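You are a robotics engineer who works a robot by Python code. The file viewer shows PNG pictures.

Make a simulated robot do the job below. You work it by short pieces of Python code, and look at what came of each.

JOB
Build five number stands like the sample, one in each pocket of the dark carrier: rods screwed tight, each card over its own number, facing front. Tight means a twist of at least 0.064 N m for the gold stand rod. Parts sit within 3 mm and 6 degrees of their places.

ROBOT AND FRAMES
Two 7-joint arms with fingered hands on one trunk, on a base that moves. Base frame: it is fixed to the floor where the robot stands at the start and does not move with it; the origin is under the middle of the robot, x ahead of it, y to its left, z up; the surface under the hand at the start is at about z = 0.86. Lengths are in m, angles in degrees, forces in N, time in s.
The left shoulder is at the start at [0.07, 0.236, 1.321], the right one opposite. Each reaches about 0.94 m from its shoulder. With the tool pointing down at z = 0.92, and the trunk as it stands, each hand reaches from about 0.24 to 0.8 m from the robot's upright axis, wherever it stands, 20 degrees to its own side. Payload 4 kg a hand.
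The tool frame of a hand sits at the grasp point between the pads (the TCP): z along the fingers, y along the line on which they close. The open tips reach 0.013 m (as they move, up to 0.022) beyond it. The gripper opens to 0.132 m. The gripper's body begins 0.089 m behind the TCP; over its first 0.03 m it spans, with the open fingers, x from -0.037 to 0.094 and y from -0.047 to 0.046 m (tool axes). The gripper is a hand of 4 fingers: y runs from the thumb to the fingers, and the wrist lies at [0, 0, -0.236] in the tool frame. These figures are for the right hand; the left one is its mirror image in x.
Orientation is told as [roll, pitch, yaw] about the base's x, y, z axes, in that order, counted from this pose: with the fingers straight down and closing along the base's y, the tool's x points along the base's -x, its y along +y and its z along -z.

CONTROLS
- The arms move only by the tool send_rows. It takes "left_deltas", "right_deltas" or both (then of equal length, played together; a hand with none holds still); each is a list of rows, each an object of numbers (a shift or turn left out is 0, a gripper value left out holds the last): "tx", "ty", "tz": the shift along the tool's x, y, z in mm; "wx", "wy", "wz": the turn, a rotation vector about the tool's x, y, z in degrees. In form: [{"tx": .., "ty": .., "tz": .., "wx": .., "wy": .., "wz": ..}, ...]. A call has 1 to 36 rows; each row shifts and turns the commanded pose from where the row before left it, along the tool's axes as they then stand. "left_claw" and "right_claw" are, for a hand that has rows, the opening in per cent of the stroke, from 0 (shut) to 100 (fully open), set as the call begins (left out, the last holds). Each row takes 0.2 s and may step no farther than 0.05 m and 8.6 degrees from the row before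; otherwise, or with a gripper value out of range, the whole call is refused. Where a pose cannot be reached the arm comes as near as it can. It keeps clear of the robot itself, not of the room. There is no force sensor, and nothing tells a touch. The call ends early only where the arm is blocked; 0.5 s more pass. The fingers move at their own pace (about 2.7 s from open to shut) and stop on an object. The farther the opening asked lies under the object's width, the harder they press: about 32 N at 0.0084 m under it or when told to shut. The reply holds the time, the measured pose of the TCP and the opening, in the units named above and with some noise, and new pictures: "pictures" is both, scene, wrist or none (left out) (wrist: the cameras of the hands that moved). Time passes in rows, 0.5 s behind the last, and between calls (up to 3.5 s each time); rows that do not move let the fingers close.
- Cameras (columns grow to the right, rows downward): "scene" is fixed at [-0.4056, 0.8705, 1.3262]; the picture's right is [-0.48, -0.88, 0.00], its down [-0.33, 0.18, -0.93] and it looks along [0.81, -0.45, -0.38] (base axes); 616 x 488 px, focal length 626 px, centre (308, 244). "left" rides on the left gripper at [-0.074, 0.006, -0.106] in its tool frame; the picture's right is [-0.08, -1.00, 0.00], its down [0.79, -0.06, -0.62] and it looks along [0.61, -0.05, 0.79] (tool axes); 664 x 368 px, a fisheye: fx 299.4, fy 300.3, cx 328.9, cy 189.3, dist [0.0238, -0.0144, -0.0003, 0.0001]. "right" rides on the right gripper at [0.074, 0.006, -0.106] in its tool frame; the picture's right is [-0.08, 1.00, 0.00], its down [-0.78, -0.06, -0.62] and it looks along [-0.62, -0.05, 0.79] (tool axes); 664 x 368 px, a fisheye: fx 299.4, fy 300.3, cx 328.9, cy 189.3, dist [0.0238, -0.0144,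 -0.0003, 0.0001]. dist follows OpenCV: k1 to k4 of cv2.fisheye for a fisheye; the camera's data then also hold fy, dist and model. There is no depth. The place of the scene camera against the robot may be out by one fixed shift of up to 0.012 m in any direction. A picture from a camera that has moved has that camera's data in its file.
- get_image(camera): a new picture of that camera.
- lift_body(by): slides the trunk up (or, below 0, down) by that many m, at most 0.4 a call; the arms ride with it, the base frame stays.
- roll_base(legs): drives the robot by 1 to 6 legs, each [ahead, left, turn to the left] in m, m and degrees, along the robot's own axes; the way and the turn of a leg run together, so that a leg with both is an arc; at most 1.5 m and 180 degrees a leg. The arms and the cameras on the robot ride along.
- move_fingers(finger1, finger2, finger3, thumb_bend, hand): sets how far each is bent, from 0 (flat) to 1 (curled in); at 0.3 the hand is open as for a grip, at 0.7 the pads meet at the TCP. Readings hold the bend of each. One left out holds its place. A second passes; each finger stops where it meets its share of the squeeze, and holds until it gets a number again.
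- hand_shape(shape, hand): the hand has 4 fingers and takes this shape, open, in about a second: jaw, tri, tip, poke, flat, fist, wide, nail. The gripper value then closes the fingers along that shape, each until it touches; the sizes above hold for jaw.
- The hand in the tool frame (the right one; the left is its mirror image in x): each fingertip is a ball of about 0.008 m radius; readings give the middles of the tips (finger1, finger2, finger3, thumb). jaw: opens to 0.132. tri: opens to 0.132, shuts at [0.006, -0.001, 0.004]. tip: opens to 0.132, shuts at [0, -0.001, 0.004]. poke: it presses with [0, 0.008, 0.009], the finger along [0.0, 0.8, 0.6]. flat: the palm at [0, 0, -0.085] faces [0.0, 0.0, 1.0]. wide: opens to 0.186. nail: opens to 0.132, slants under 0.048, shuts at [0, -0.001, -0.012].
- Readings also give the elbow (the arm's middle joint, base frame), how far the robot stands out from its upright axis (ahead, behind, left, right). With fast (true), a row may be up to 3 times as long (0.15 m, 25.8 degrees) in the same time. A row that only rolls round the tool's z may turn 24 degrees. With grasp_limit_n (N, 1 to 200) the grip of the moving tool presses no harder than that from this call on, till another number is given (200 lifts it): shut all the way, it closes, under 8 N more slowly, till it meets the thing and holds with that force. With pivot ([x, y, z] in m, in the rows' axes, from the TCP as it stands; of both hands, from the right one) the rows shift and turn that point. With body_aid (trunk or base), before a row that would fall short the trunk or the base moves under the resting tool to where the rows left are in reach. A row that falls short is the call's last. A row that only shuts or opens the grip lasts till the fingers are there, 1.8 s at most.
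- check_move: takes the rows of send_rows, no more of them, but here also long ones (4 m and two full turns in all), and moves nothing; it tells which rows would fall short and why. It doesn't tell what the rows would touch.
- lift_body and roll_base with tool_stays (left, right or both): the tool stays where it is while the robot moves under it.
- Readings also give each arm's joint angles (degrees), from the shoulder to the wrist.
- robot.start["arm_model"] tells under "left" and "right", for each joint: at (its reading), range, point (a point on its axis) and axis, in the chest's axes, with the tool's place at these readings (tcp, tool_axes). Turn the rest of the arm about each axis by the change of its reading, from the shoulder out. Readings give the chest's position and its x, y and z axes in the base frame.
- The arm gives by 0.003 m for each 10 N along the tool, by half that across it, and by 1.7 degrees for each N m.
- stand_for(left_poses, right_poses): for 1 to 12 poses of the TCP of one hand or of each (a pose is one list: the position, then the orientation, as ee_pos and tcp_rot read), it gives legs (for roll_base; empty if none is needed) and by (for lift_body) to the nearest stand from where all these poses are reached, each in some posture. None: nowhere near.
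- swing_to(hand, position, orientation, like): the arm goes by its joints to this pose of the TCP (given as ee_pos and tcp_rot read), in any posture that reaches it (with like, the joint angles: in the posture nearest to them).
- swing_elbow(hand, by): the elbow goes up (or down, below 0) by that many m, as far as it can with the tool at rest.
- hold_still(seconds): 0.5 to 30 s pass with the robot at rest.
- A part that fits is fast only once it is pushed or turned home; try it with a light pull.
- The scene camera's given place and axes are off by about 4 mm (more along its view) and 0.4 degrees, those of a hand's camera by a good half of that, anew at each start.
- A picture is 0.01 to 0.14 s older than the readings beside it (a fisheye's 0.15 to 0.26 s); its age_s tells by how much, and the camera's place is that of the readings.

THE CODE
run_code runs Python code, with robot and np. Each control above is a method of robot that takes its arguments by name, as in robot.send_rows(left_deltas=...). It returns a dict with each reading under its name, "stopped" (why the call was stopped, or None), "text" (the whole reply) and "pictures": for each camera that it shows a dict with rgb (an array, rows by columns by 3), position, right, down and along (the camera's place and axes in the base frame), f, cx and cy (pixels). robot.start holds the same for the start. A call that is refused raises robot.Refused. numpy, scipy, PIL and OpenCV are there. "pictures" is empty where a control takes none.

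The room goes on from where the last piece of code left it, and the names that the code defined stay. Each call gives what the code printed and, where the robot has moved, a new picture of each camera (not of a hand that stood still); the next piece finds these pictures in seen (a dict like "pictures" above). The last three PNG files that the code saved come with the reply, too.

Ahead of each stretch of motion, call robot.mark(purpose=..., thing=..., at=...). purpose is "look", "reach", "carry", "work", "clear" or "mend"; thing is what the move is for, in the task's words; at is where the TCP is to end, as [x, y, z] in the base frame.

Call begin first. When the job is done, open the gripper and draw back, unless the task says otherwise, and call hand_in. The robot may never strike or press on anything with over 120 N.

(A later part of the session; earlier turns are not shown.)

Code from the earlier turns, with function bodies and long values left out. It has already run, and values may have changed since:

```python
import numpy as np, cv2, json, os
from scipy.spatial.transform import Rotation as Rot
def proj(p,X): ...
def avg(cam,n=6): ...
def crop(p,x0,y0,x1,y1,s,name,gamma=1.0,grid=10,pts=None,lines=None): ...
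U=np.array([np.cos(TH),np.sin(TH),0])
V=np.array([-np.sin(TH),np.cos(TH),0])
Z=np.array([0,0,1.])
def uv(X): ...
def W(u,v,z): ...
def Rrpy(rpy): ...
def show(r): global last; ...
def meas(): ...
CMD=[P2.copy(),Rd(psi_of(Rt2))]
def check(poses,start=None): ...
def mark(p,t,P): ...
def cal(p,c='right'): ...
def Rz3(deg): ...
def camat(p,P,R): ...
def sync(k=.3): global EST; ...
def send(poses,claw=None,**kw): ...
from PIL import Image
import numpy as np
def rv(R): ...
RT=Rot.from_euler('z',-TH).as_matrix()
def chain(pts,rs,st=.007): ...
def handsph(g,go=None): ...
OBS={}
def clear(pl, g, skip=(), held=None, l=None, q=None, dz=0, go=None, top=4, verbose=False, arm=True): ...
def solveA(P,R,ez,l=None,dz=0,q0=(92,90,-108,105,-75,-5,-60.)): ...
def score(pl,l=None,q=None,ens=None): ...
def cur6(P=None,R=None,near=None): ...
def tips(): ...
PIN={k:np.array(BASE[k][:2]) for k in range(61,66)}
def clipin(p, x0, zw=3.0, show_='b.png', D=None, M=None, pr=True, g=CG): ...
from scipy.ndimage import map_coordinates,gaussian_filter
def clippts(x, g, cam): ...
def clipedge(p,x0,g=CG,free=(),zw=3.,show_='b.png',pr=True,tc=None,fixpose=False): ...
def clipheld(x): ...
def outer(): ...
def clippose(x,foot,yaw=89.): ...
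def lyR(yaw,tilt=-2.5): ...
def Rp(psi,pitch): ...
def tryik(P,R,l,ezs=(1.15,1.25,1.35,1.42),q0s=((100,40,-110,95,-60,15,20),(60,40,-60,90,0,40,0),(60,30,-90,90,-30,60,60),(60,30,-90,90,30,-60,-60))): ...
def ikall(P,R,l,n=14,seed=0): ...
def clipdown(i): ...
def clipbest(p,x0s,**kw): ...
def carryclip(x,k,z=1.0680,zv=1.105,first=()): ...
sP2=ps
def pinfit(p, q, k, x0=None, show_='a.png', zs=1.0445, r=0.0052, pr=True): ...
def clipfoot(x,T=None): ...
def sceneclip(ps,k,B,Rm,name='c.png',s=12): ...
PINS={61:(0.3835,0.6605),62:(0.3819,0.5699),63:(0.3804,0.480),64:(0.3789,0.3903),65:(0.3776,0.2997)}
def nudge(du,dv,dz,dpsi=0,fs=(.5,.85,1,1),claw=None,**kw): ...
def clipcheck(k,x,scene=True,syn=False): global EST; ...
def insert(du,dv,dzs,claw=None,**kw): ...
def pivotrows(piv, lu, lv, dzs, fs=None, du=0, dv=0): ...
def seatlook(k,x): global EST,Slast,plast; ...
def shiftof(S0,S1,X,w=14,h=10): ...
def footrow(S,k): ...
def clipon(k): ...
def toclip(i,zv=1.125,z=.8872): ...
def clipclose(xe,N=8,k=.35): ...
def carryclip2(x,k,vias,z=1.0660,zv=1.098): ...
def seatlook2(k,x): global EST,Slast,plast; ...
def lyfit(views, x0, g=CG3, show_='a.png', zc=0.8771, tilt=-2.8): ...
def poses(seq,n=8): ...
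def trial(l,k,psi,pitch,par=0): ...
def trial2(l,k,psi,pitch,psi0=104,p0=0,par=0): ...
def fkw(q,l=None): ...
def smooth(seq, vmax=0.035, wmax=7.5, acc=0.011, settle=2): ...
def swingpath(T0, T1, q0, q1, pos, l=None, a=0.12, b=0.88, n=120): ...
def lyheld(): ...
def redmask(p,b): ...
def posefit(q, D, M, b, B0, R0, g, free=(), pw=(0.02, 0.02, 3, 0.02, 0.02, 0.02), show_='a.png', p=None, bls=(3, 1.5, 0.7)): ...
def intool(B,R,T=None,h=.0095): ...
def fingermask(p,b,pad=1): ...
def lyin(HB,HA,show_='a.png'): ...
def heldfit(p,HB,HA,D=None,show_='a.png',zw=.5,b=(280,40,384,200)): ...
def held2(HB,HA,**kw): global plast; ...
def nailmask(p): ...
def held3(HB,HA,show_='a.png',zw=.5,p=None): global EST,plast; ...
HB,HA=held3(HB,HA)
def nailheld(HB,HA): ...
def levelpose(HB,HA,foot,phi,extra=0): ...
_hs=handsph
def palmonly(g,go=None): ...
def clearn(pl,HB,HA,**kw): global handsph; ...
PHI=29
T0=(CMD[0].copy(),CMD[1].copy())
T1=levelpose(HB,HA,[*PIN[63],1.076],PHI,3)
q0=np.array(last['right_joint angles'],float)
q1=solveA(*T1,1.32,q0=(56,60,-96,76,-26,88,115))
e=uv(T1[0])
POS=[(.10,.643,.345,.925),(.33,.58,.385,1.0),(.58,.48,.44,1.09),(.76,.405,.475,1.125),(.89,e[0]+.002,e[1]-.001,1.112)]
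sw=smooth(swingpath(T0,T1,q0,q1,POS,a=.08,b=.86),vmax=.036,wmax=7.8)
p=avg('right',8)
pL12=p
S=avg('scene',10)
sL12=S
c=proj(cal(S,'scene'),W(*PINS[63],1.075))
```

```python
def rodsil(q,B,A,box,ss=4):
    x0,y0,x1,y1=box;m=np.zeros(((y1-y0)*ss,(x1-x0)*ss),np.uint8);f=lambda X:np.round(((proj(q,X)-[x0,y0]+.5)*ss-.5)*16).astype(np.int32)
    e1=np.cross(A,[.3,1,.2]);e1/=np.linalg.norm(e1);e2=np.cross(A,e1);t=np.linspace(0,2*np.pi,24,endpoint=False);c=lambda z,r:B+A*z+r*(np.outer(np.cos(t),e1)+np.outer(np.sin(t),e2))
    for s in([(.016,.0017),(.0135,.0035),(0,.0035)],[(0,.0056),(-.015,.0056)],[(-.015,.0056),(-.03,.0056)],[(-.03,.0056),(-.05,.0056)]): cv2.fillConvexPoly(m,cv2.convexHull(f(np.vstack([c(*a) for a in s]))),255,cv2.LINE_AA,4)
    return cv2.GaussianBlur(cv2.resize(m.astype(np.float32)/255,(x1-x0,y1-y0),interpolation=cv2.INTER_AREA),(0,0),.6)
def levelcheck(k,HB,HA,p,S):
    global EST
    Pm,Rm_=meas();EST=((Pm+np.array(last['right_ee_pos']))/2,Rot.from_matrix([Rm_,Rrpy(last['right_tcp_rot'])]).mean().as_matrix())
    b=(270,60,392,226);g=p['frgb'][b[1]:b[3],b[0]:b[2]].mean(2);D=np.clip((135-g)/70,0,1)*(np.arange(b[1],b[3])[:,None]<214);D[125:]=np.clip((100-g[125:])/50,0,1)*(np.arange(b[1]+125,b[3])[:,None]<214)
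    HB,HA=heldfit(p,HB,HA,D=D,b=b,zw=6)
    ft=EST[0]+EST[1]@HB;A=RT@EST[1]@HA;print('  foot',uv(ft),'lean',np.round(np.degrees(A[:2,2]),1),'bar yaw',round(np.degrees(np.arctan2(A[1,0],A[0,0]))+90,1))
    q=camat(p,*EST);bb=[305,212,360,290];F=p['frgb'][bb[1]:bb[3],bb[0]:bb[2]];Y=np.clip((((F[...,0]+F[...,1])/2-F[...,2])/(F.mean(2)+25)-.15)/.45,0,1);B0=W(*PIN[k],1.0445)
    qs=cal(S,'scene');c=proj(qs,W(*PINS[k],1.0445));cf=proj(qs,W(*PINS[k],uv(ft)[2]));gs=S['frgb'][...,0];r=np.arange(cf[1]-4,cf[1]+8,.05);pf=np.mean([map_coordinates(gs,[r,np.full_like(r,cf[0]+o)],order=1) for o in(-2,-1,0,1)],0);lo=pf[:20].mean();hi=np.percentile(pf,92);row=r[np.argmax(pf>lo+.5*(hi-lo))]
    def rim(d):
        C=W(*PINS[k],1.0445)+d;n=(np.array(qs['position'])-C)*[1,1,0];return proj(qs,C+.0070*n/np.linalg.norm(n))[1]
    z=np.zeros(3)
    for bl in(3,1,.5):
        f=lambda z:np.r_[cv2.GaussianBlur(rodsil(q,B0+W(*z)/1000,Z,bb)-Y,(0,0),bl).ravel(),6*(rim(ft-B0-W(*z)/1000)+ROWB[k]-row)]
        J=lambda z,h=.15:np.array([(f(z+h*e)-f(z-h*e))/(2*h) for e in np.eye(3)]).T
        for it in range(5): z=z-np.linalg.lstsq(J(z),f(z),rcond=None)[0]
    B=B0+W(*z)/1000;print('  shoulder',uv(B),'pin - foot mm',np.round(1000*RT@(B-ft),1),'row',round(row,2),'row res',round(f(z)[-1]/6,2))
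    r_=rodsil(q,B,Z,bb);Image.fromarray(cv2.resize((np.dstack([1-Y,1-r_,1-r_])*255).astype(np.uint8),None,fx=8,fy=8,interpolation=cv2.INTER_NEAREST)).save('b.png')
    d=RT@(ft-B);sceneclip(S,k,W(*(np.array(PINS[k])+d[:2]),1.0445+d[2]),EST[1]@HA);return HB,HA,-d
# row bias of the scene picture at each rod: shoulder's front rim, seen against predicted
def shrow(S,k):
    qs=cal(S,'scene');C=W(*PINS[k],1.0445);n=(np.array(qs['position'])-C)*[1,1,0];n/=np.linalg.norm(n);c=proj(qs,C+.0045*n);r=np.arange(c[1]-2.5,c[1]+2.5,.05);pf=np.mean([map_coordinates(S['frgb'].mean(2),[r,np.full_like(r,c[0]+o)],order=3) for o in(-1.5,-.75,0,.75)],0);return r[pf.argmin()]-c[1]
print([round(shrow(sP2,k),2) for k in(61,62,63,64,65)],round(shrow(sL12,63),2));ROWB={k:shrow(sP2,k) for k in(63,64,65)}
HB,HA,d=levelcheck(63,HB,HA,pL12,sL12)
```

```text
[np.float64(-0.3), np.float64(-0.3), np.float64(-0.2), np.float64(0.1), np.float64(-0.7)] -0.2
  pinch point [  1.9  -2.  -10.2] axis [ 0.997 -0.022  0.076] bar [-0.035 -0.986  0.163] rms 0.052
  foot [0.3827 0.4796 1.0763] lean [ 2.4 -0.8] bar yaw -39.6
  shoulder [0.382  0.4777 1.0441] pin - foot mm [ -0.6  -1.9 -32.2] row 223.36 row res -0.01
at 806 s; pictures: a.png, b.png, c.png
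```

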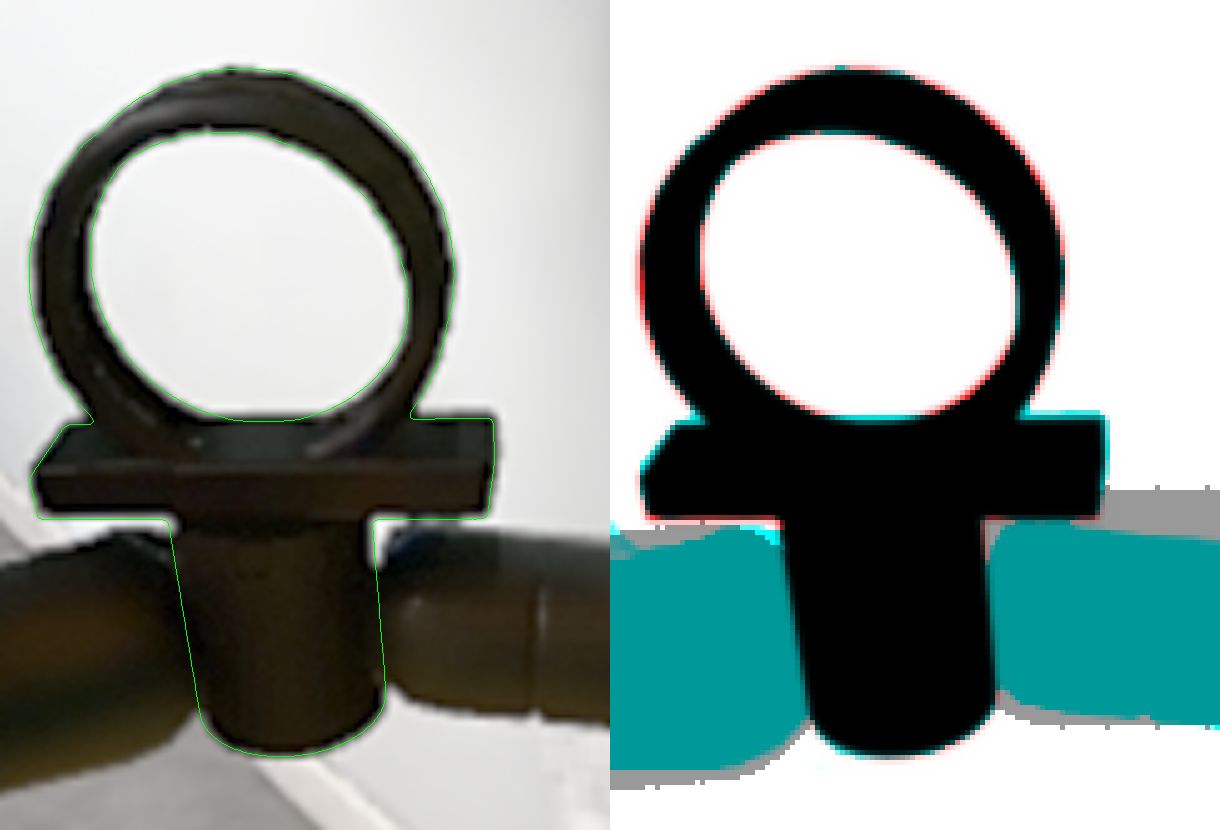

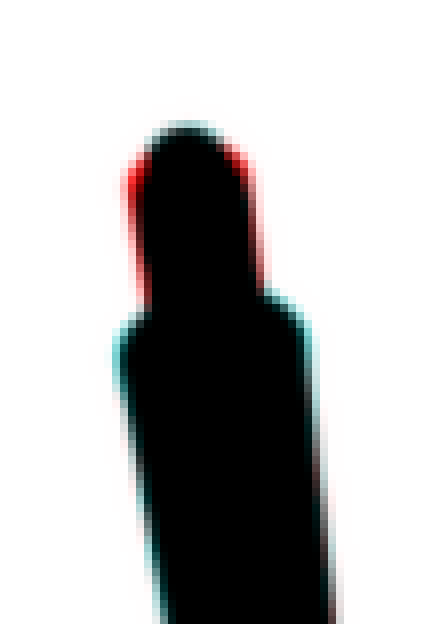

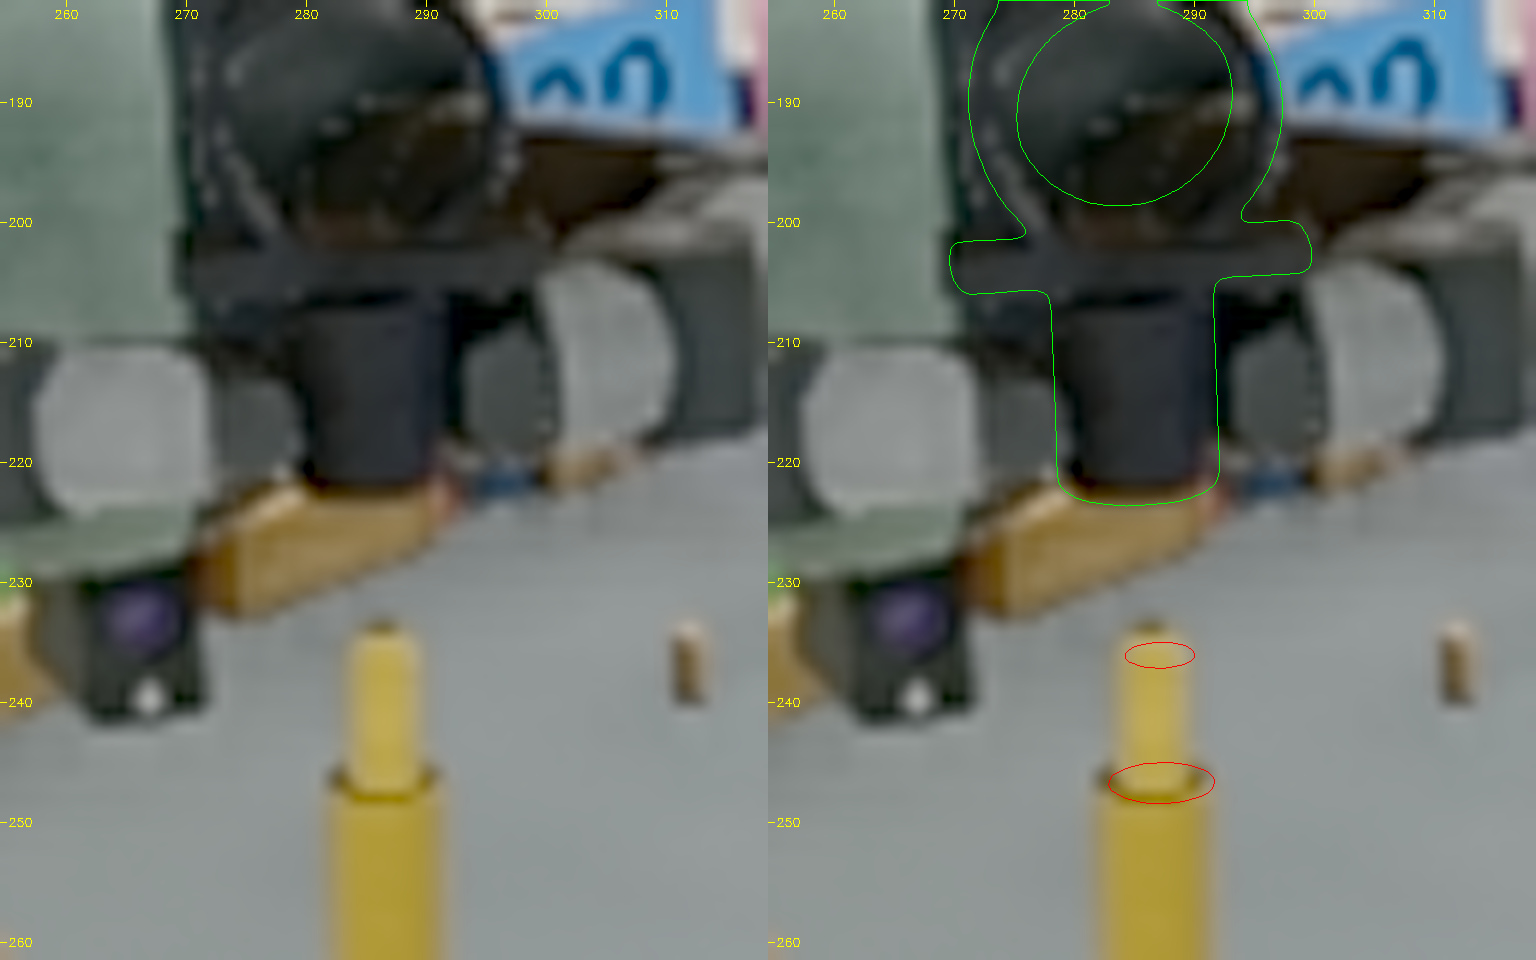

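```python
import inspect
p=avg('right',8);nailmask(p);S=avg('scene',10)
HB,HA,dd=levelcheck(63,HB,HA,p,S)
print(dd,cur6(),HB,HA)
print(list(OBS))
from PIL import Image
Image.fromarray(p['rgb']).resize((1328,736),Image.LANCZOS).save('/tmp/a.png')
```

```text
pinch point [  1.9  -2.  -10.2] axis [ 0.997 -0.022  0.075] bar [-0.034 -0.986  0.162] rms 0.052
  foot [0.3826 0.4797 1.0763] lean [ 2.4 -0.8] bar yaw -39.5
  shoulder [0.382  0.4777 1.0441] pin - foot mm [ -0.6  -2.  -32.2] row 223.36 row res -0.01
[-0.0006 -0.002  -0.0322] [  0.374    0.485    1.0844 -31.6491 -83.7059  48.5065] [-0.0075 -0.0018 -0.0109] [[-0.034   0.0702  0.997 ]
 [-0.9863 -0.1637 -0.0221]
 [ 0.1617 -0.984   0.0748]]
['table', 'trayfloor', 'traywallL', 'traywallR', 'shelf', 'wall', 's_base', 's_rod', 's_clip', 's_bar', 's_card', 'hold1', 'hold2', 'hold3', 'hold4', 'hold5', 'card62', 'block62', 'card64', 'block64', 'card61', 'block61', 'card63', 'block63', 'card65', 'block65', 'clip4', 'clip5', 'carrier', 'base63', 'base62', 'base64', 'bracket', 'R63', 'P63', 'lip', 'base65', 'R64', 'P64', 'R65', 'P65', 'lipfar', 'base61', 'R62', 'P62', 'R61', 'P61', 'peg1', 'peg2', 'K61s', 'K61r', 'peg3', 'K62s', 'K62r']
at 806 s; pictures: b.png, c.png, a.png
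```

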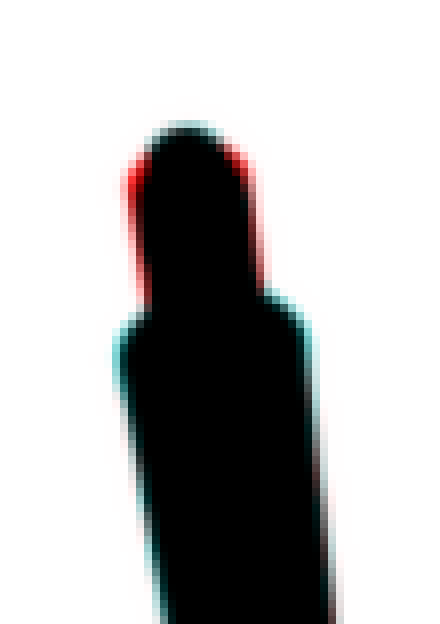

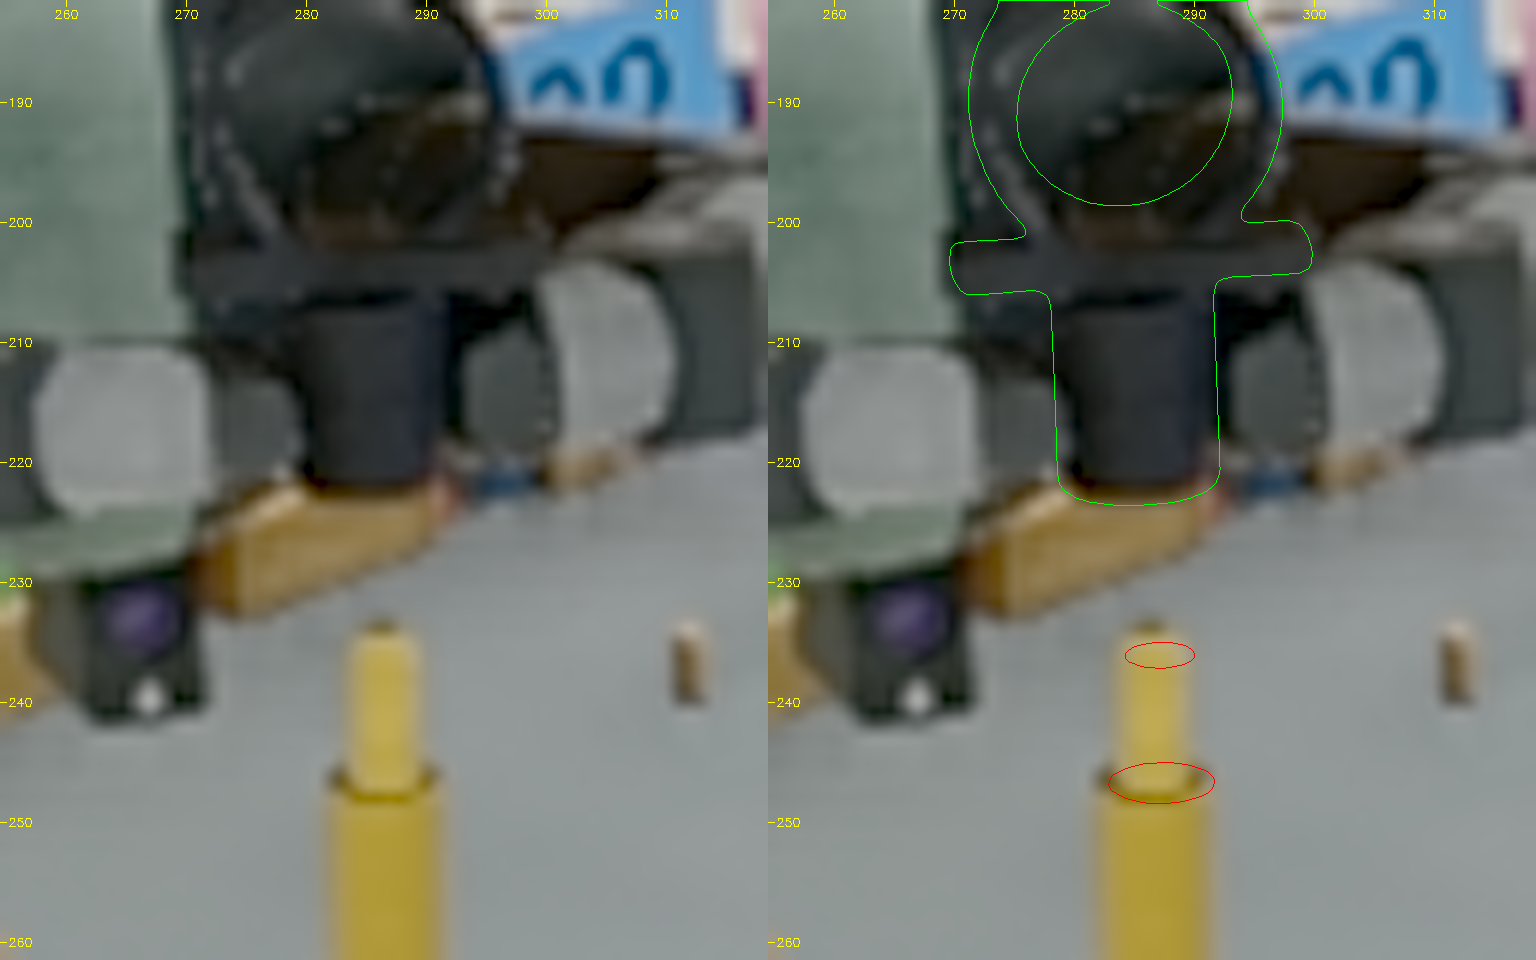

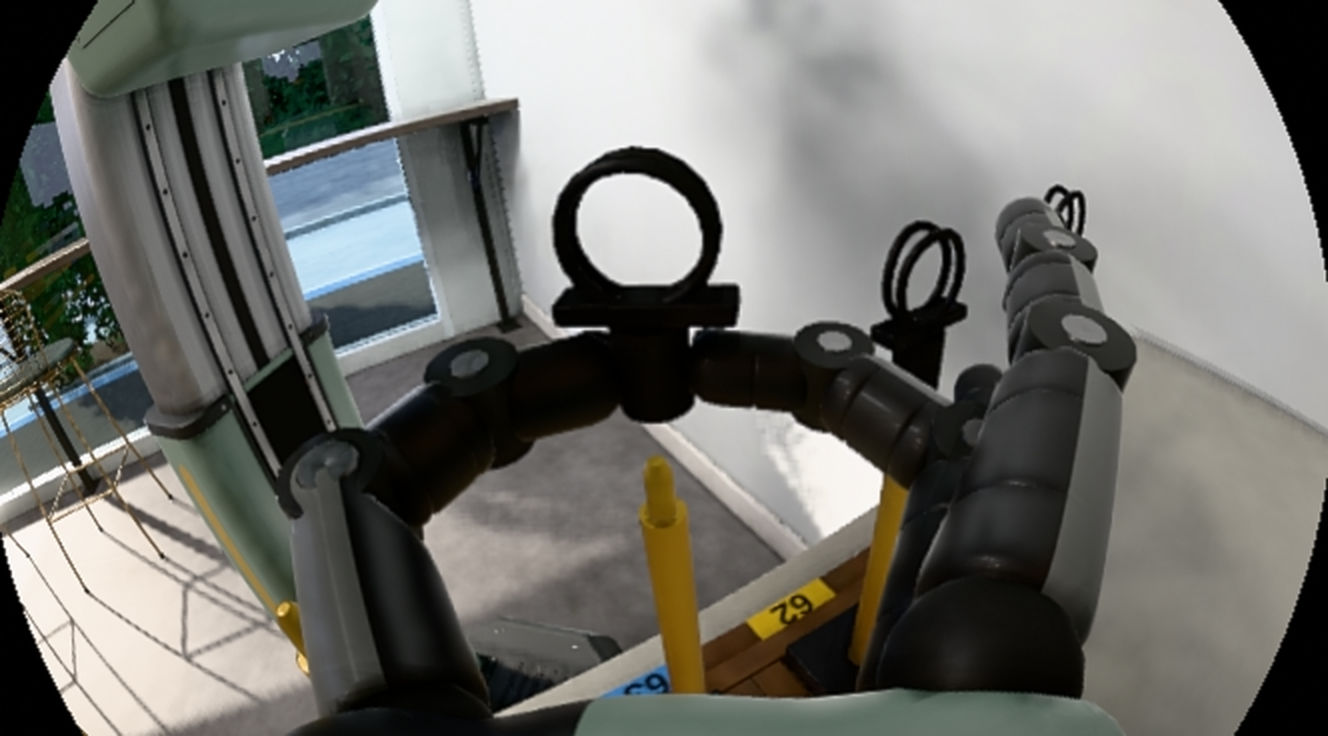

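```python
print('CMD',uv(CMD[0]),'EST',uv(EST[0]),np.degrees(rv(EST[1]@CMD[1].T))@RT.T)
def footrows(HB,lu,lv,du,dv,dz,fs=(.4,.8,.97,1,1),dpsi=0):
    # stand the held clip upright (take out its lean lu, lv) about its foot, and shift the foot
    P,R=CMD[0].copy(),CMD[1].copy();C=P+R@HB;out=[]
    for f in fs:
        R2=Rz3(f*dpsi)@Rot.from_rotvec(np.radians(f*(-lu*V+lv*U))).as_matrix()@R;out.append((C-R2@HB+f*W(du,dv,dz),R2))
    return out
pl=footrows(HB,2.4,-.8,-.0006,-.002,-.0125)
R2=pl[-1][1]@CMD[1].T@EST[1]
print('axis after',RT@(R2@HA[:,2]))
Q=clearn([tuple(CMD)]+pl,HB,HA,skip=('P63',))
pl2=[(pl[-1][0]+W(0,0,-z),pl[-1][1]) for z in (0,.004,.008,.012,.016)]
Q=clearn(pl2,HB,HA,skip=('P63','R63'))
r=check(pl+pl2)
```

```text
CMD [0.374  0.485  1.0844] EST [0.375  0.4864 1.085 ] [-0.2113  0.1796 -0.1387]
axis after [0.0008 0.0004 1.    ]
  model0: err 0 margin 28 (j6) elbow z 1.294..1.295 end [0.462 0.152 1.295] [ 56  60 -91  75 -49  86  97] dq 1
  model1: err 0 margin 28 (j6) elbow z 1.294..1.295 end [0.462 0.152 1.295] [ 56  60 -92  76 -49  86  97] dq 1
  gaps: P64 9 (HELD at [0.373 0.483 1.071]); K62s 12 (HELD at [0.374 0.485 1.084]); R62 13 (HELD at [0.373 0.483 1.071]); K62r 14 (HELD at [0.374 0.485 1.084]); shelf 169 (arm at [0.373 0.483 1.071])
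  model0: err 0 margin 28 (j6) elbow z 1.289..1.295 end [0.462 0.162 1.289] [ 56  58 -94  73 -48  87  96] dq 1
  model1: err 0 margin 28 (j6) elbow z 1.289..1.295 end [0.461 0.162 1.289] [ 56  58 -94  73 -47  87  97] dq 1
  gaps: R64 7 (HELD at [0.373 0.483 1.055]); P64 7 (HELD at [0.373 0.483 1.059]); K62s 13 (HELD at [0.373 0.483 1.071]); R62 13 (HELD at [0.373 0.483 1.067]); shelf 169 (arm at [0.373 0.483 1.071])
10 rows: every row is in reach
right fingertips at the last pose, as now bent (base frame): [[0.204, 0.665, 1.077], [0.201, 0.593, 1.055], [0.199, 0.665, 1.031], [0.198, 0.564, 1.055]]
at 806 s; pictures: scene
```

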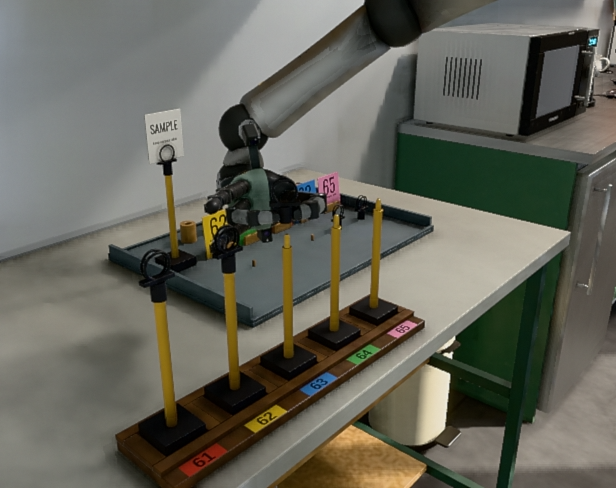

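```python
pl=footrows(HB,2.4,-.8,-.0008,-.0023,-.0125)
mark('carry','clip',pl[-1][0]+W(0,0,-.015))
r=send(pl)
p=avg('right',8);nailmask(p);S=avg('scene',10)
Image.fromarray(p['rgb'][40:330,200:470]).resize((1080,1160),Image.LANCZOS).save('d.png')
HB_,HA_,dd=levelcheck(63,HB,HA,p,S)
Image.fromarray(p['rgb'][40:330,200:470]).resize((1080,1160),Image.LANCZOS).save('d.png')
```

```text
t 806.7 stop None uvz [0.3738 0.4837 1.0713] rpy [-162.1   85.2  167.8] gap 0.0108 q [55.5, 59.5, -91.5, 75.1, -49.0, 86.1, 97.4] chest 1.4105
  meas [0.374  0.4838 1.0717] psi -30.02 meas-cmd mm [1.2 0.9 0.3] deg(tool) [-0.1   0.27  0.56]
  rows 5 dt 1.0
  pinch point [  1.9  -2.  -10.3] axis [ 0.996 -0.022  0.084] bar [-0.035 -0.987  0.157] rms 0.076
  foot [0.382  0.4767 1.0631] lean [-0.1  0.4] bar yaw -39.2
  shoulder [0.3823 0.4773 1.0449] pin - foot mm [  0.3   0.6 -18.2] row 234.27 row res 0.03
at 807 s; pictures: scene, right, b.png, c.png, d.png
```

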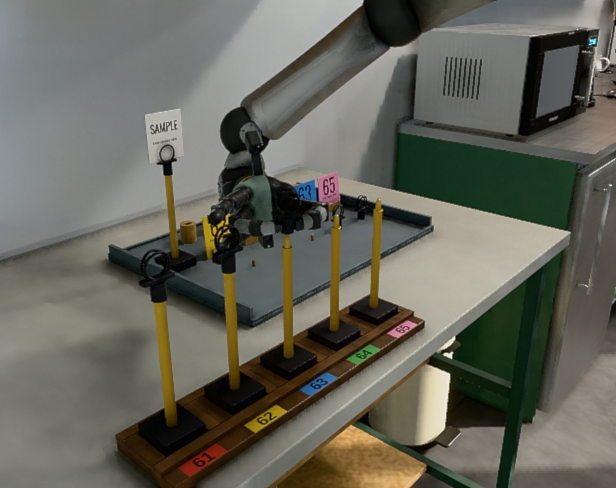

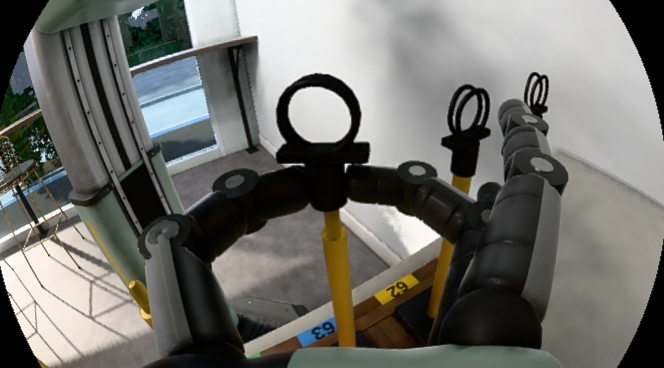

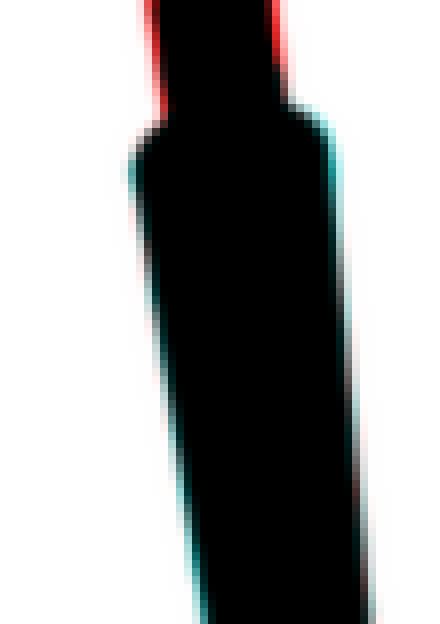

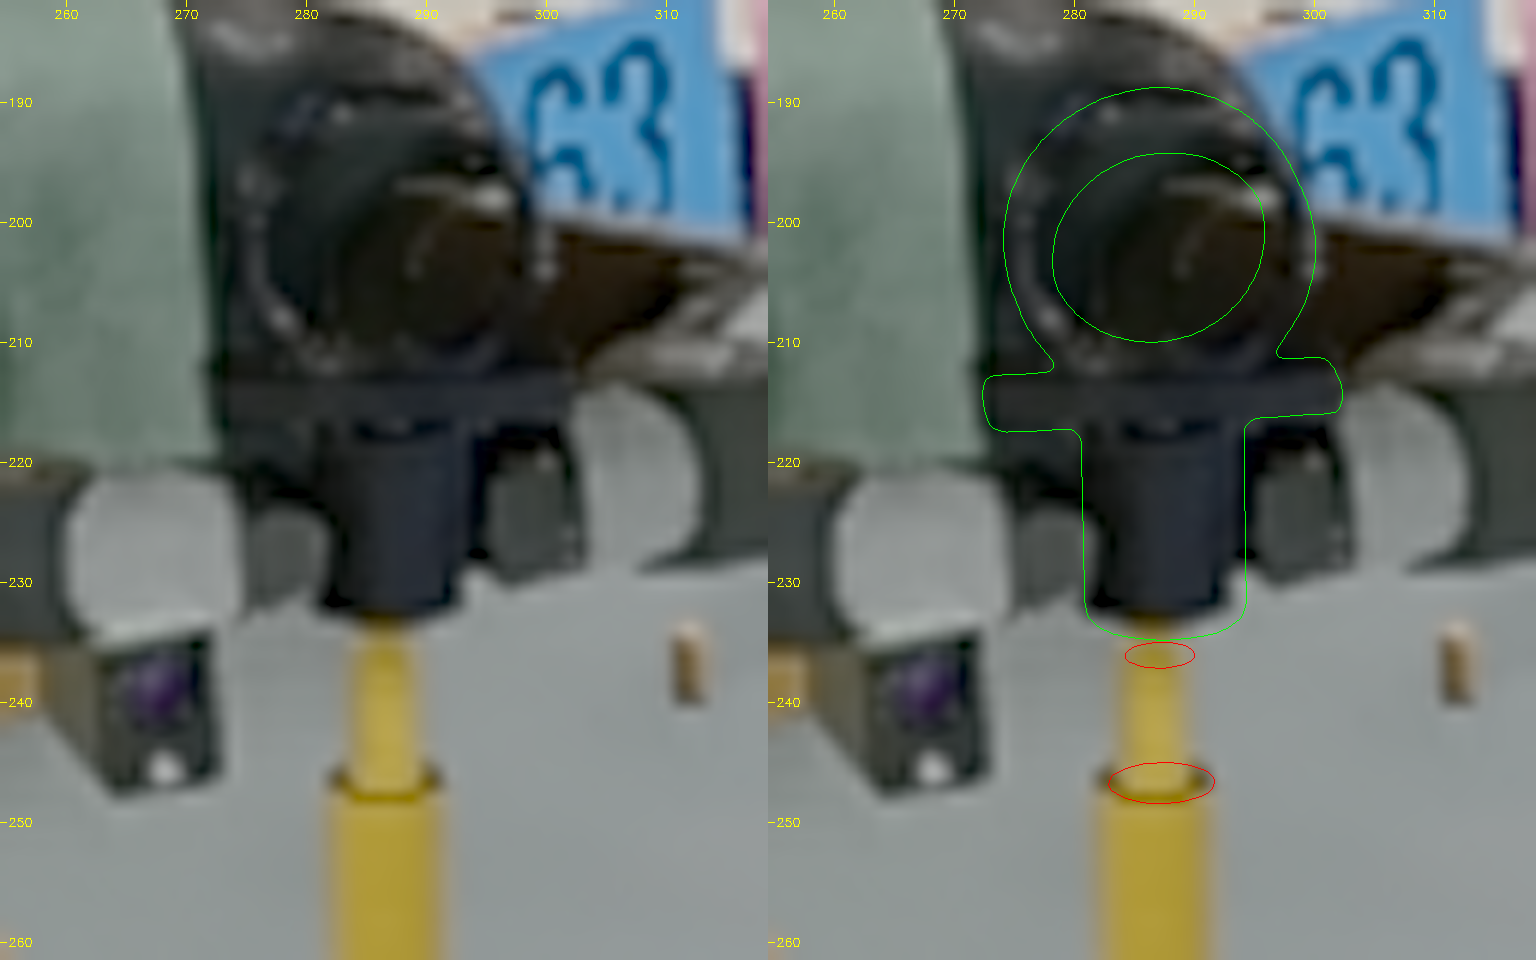

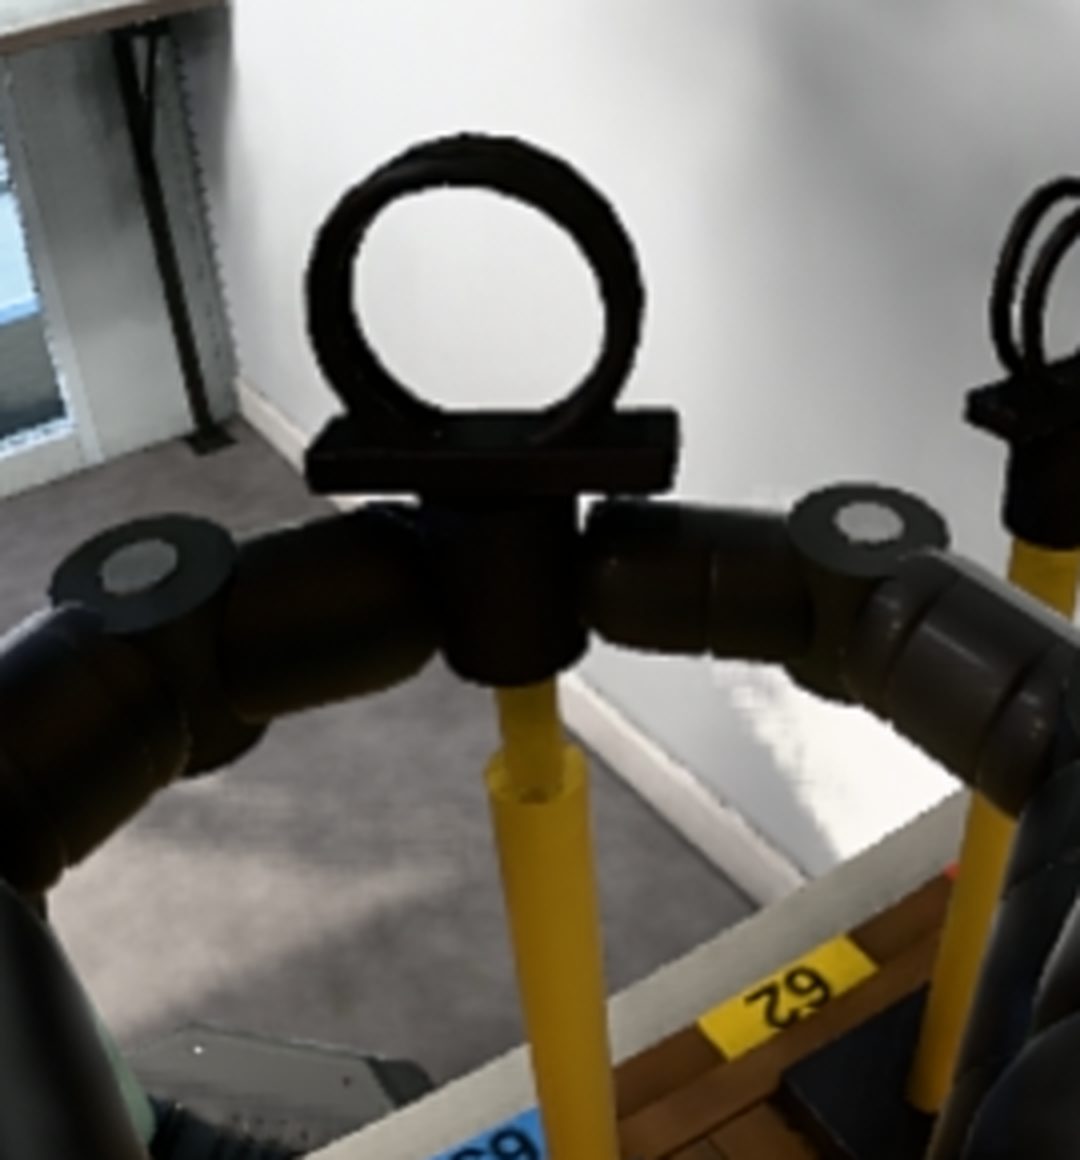

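```python
HB,HA=HB_,HA_
r=insert(0,.0002,[.002,.005,.008,.011,.0135,.015,.015])
p=avg('right',8);nailmask(p);S=avg('scene',10)
HB_,HA_,dd=levelcheck(63,HB,HA,p,S)
Image.fromarray(p['rgb'][40:330,200:470]).resize((1080,1160),Image.LANCZOS).save('d.png');print(footrow(S,63))
```

```text
t 808.2 stop None uvz [0.3743 0.4858 1.0565] rpy [-162.6   85.3  167.1] gap 0.0108 q [55.8, 57.7, -94.2, 72.4, -47.7, 87.4, 96.5] chest 1.4105
  meas [0.3743 0.4846 1.0577] psi -30.05 meas-cmd mm [1.5 1.5 1.3] deg(tool) [-0.12  0.35  0.42]
  rows 7 dt 1.5
  pinch point [  2.   -2.  -10.5] axis [ 0.997 -0.02   0.07 ] bar [-0.031 -0.986  0.161] rms 0.089
  foot [0.3824 0.4781 1.0488] lean [ 0.6 -0. ] bar yaw -39.6
  shoulder [0.3843 0.4773 1.0433] pin - foot mm [ 1.9 -0.9 -5.5] row 245.13 row res -0.01
-1.55
at 808 s; pictures: scene, right, b.png, c.png, d.png
```

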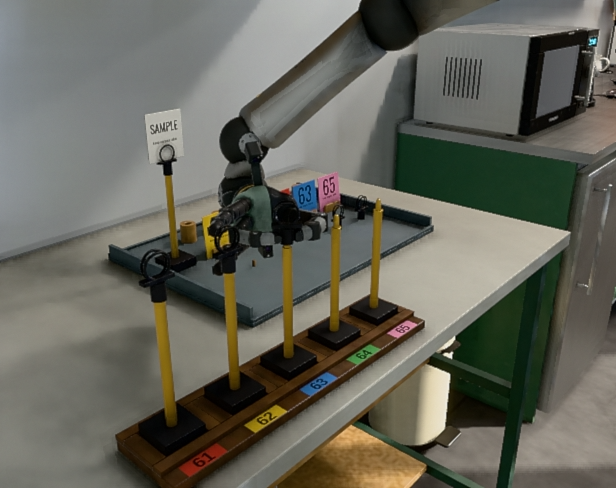

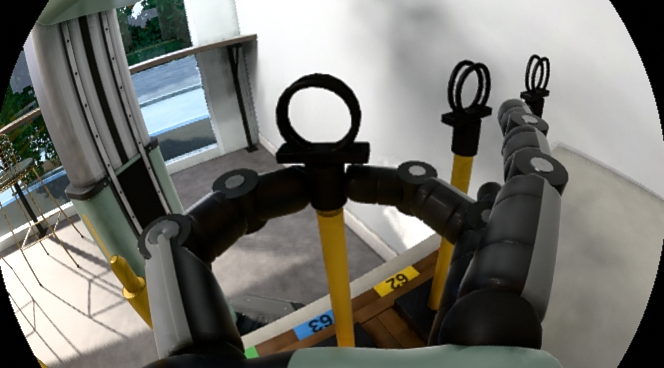

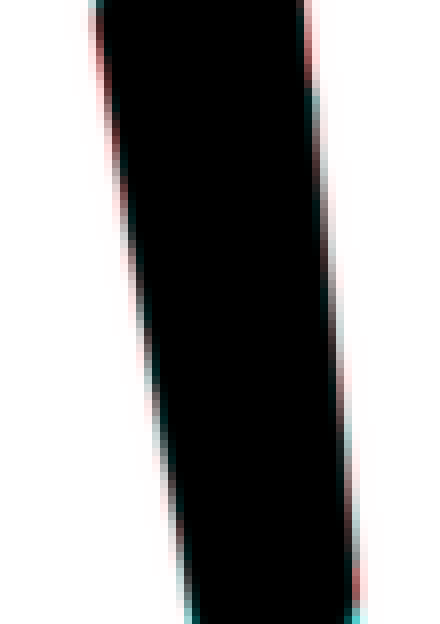

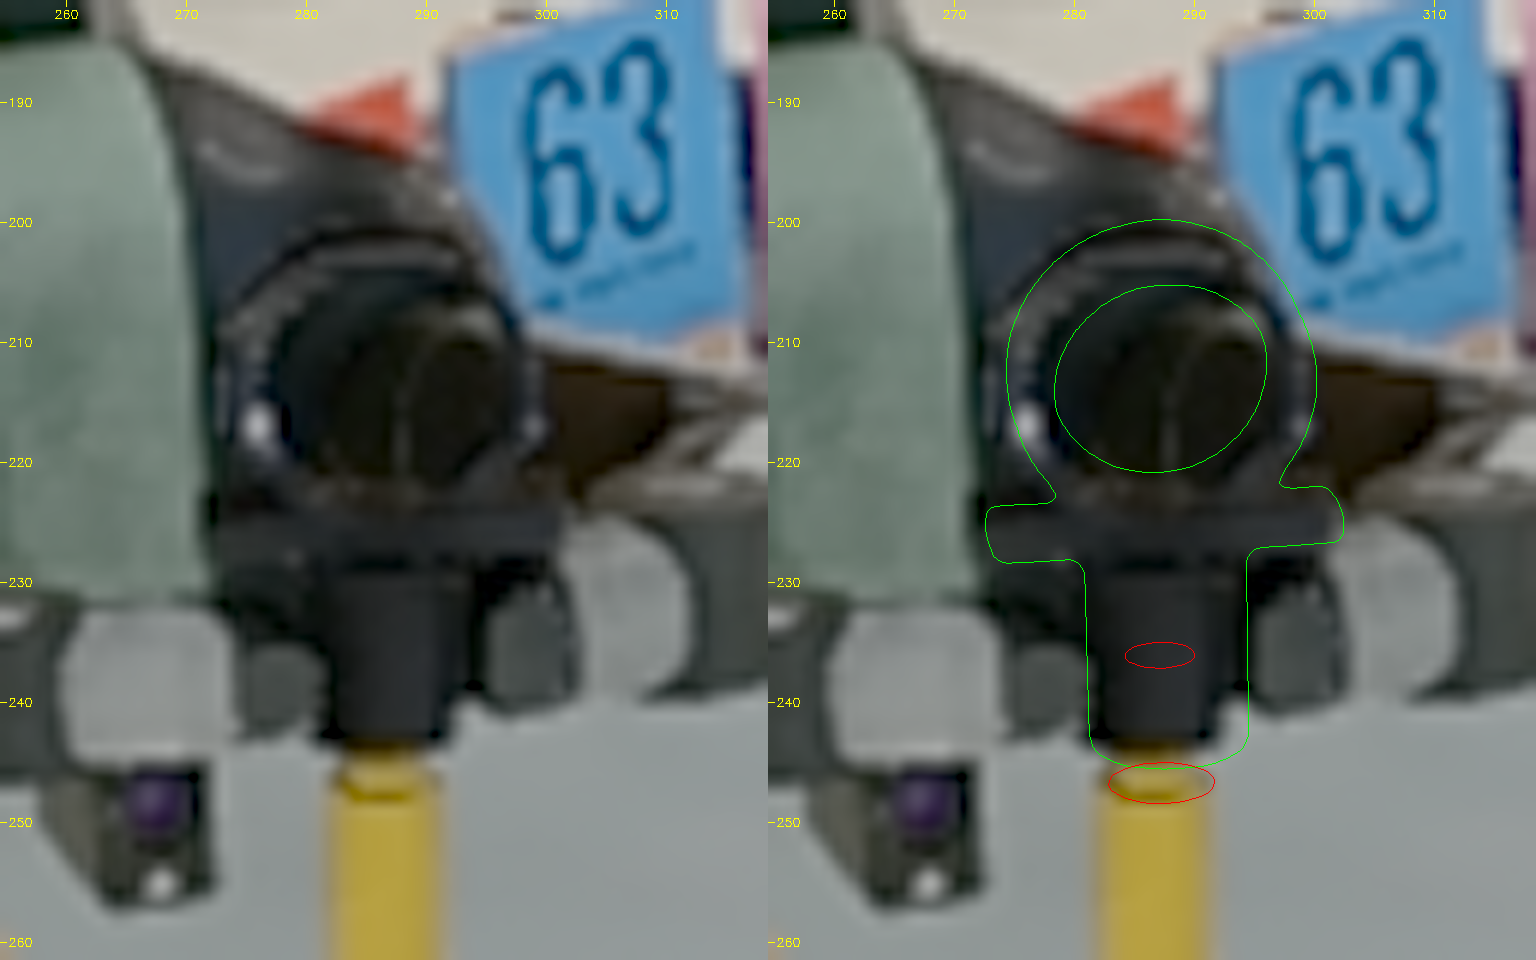

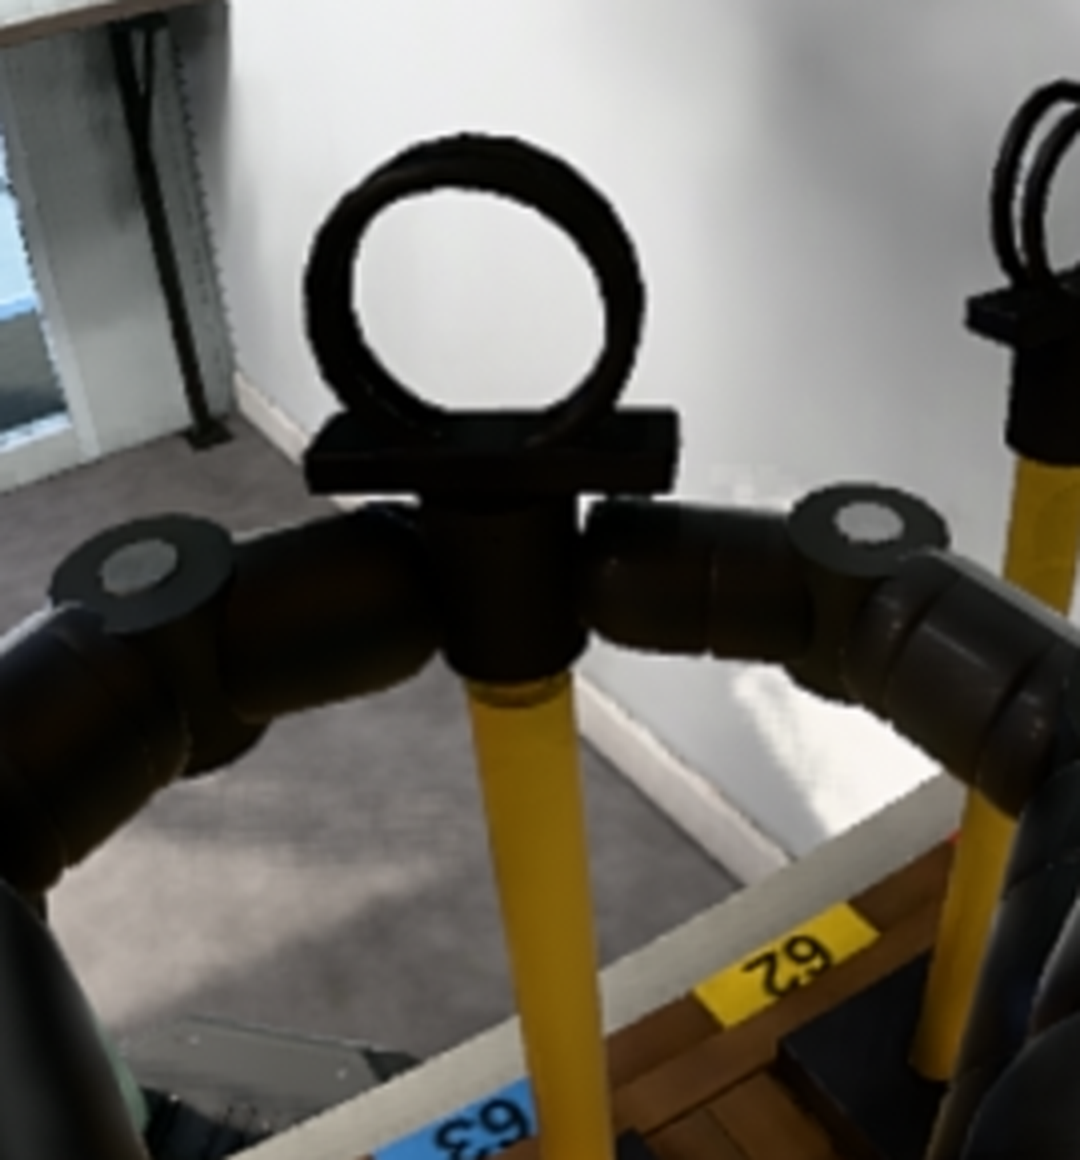

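```python
q=camat(p,*EST);P0,R0=EST
def ortho(p,q,z,ys=(-.12,.13),zs=(-.1,.06),s=5000):
    yy,zz=np.meshgrid(np.arange(ys[0],ys[1],1/s),np.arange(zs[1],zs[0],-1/s))
    ey=R0[:,1]*[1,1,0];ez=R0[:,2]*[1,1,0];ey/=np.linalg.norm(ey);ez/=np.linalg.norm(ez)
    X=P0*[1,1,0]+yy[...,None]*ey+zz[...,None]*ez+[0,0,z];c=proj(q,X).astype(np.float32)
    im=cv2.remap(p['frgb'],c[...,0],c[...,1],cv2.INTER_CUBIC);im=(255*(np.clip(im,0,255)/255)**.55).astype(np.uint8)
    for y in np.arange(-.12,.13,.01):
        x=int((y-ys[0])*s);cv2.line(im,(x,0),(x,8),(255,255,0),1);cv2.putText(im,f'{1000*y:.0f}',(x-12,20),0,.4,(255,0,0),1)
    for z_ in np.arange(-.1,.06,.01):
        x=int((zs[1]-z_)*s);cv2.line(im,(0,x),(8,x),(255,255,0),1);cv2.putText(im,f'{1000*z_:.0f}',(10,x+4),0,.4,(255,0,0),1)
    for k in(62,63,64):
        d=W(*PIN[k],0)-P0;cv2.circle(im,(int((d@ey-ys[0])*s),int((zs[1]-d@ez)*s)),int(.005*s),(0,255,0),1)
    return im
Image.fromarray(ortho(p,q,1.057)).save('a.png')
print(last['right_fingertips'],[k for k in last.keys()])
print(np.round(outer(),3))
```

```text
[[0.0227, 0.0831, 0.001], [-0.0001, 0.0117, -0.0108], [-0.0229, 0.0828, 0.0025], [-0.0004, -0.0171, -0.0134]] ['stopped', 'text', 'clock', 'left_ee_pos', 'left_tcp_rot', 'left_finger_gap', 'left_shape', 'left_bend', 'left_fingertips', 'left_joint angles', 'left_elbow', 'right_ee_pos', 'right_tcp_rot', 'right_finger_gap', 'right_shape', 'right_bend', 'right_fingertips', 'right_joint angles', 'right_elbow', "right joints allow a turn about the tool's z of", 'trunk travel left (down, up)', 'robot x, y, heading', 'stands out', 'chest position', 'chest axes', 'pictures']
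[[ 0.023  0.083  0.001  0.009]
 [ 0.023  0.08  -0.005  0.009]
 [ 0.023  0.077 -0.011  0.01 ]
 [ 0.023  0.074 -0.017  0.01 ]
 [ 0.023  0.071 -0.023  0.01 ]
 [ 0.023  0.068 -0.029  0.01 ]
 [ 0.023  0.065 -0.035  0.01 ]
 [ 0.023  0.065 -0.035  0.01 ]
 [ 0.023  0.062 -0.04   0.011]
 [ 0.023  0.059 -0.046  0.011]
 [ 0.023  0.056 -0.052  0.011]
 [ 0.023  0.053 -0.057  0.011]
 [ 0.023  0.05  -0.062  0.011]
 [ 0.023  0.046 -0.068  0.011]
 [ 0.023  0.043 -0.074  0.011]
 [ 0.023  0.04  -0.079  0.011]
 [ 0.023  0.037 -0.084  0.011]
 [ 0.023  0.034 -0.09   0.011]
 [-0.023  0.083  0.002  0.009]
 [-0.023  0.08  -0.004  0.009]
 [-0.023  0.077 -0.01   0.01 ]
 [-0.023  0.074 -0.016  0.01 ]
 [-0.023  0.071 -0.023  0.01 ]
 [-0.023  0.068 -0.029  0.01 ]
 [-0.023  0.065 -0.035  0.01 ]
 [-0.023  0.065 -0.035  0.01 ]
 [-0.023  0.062 -0.04   0.011]
 [-0.023  0.059 -0.046  0.011]
 [-0.023  0.056 -0.052  0.011]
 [-0.023  0.052 -0.057  0.011]
 [-0.023  0.049 -0.062  0.011]
 [-0.023  0.046 -0.068  0.011]
 [-0.023  0.043 -0.074  0.011]
 [-0.023  0.04  -0.079  0.011]
 [-0.023  0.037 -0.084  0.011]
 [-0.023  0.034 -0.09   0.011]]
at 808 s; pictures: a.png
```

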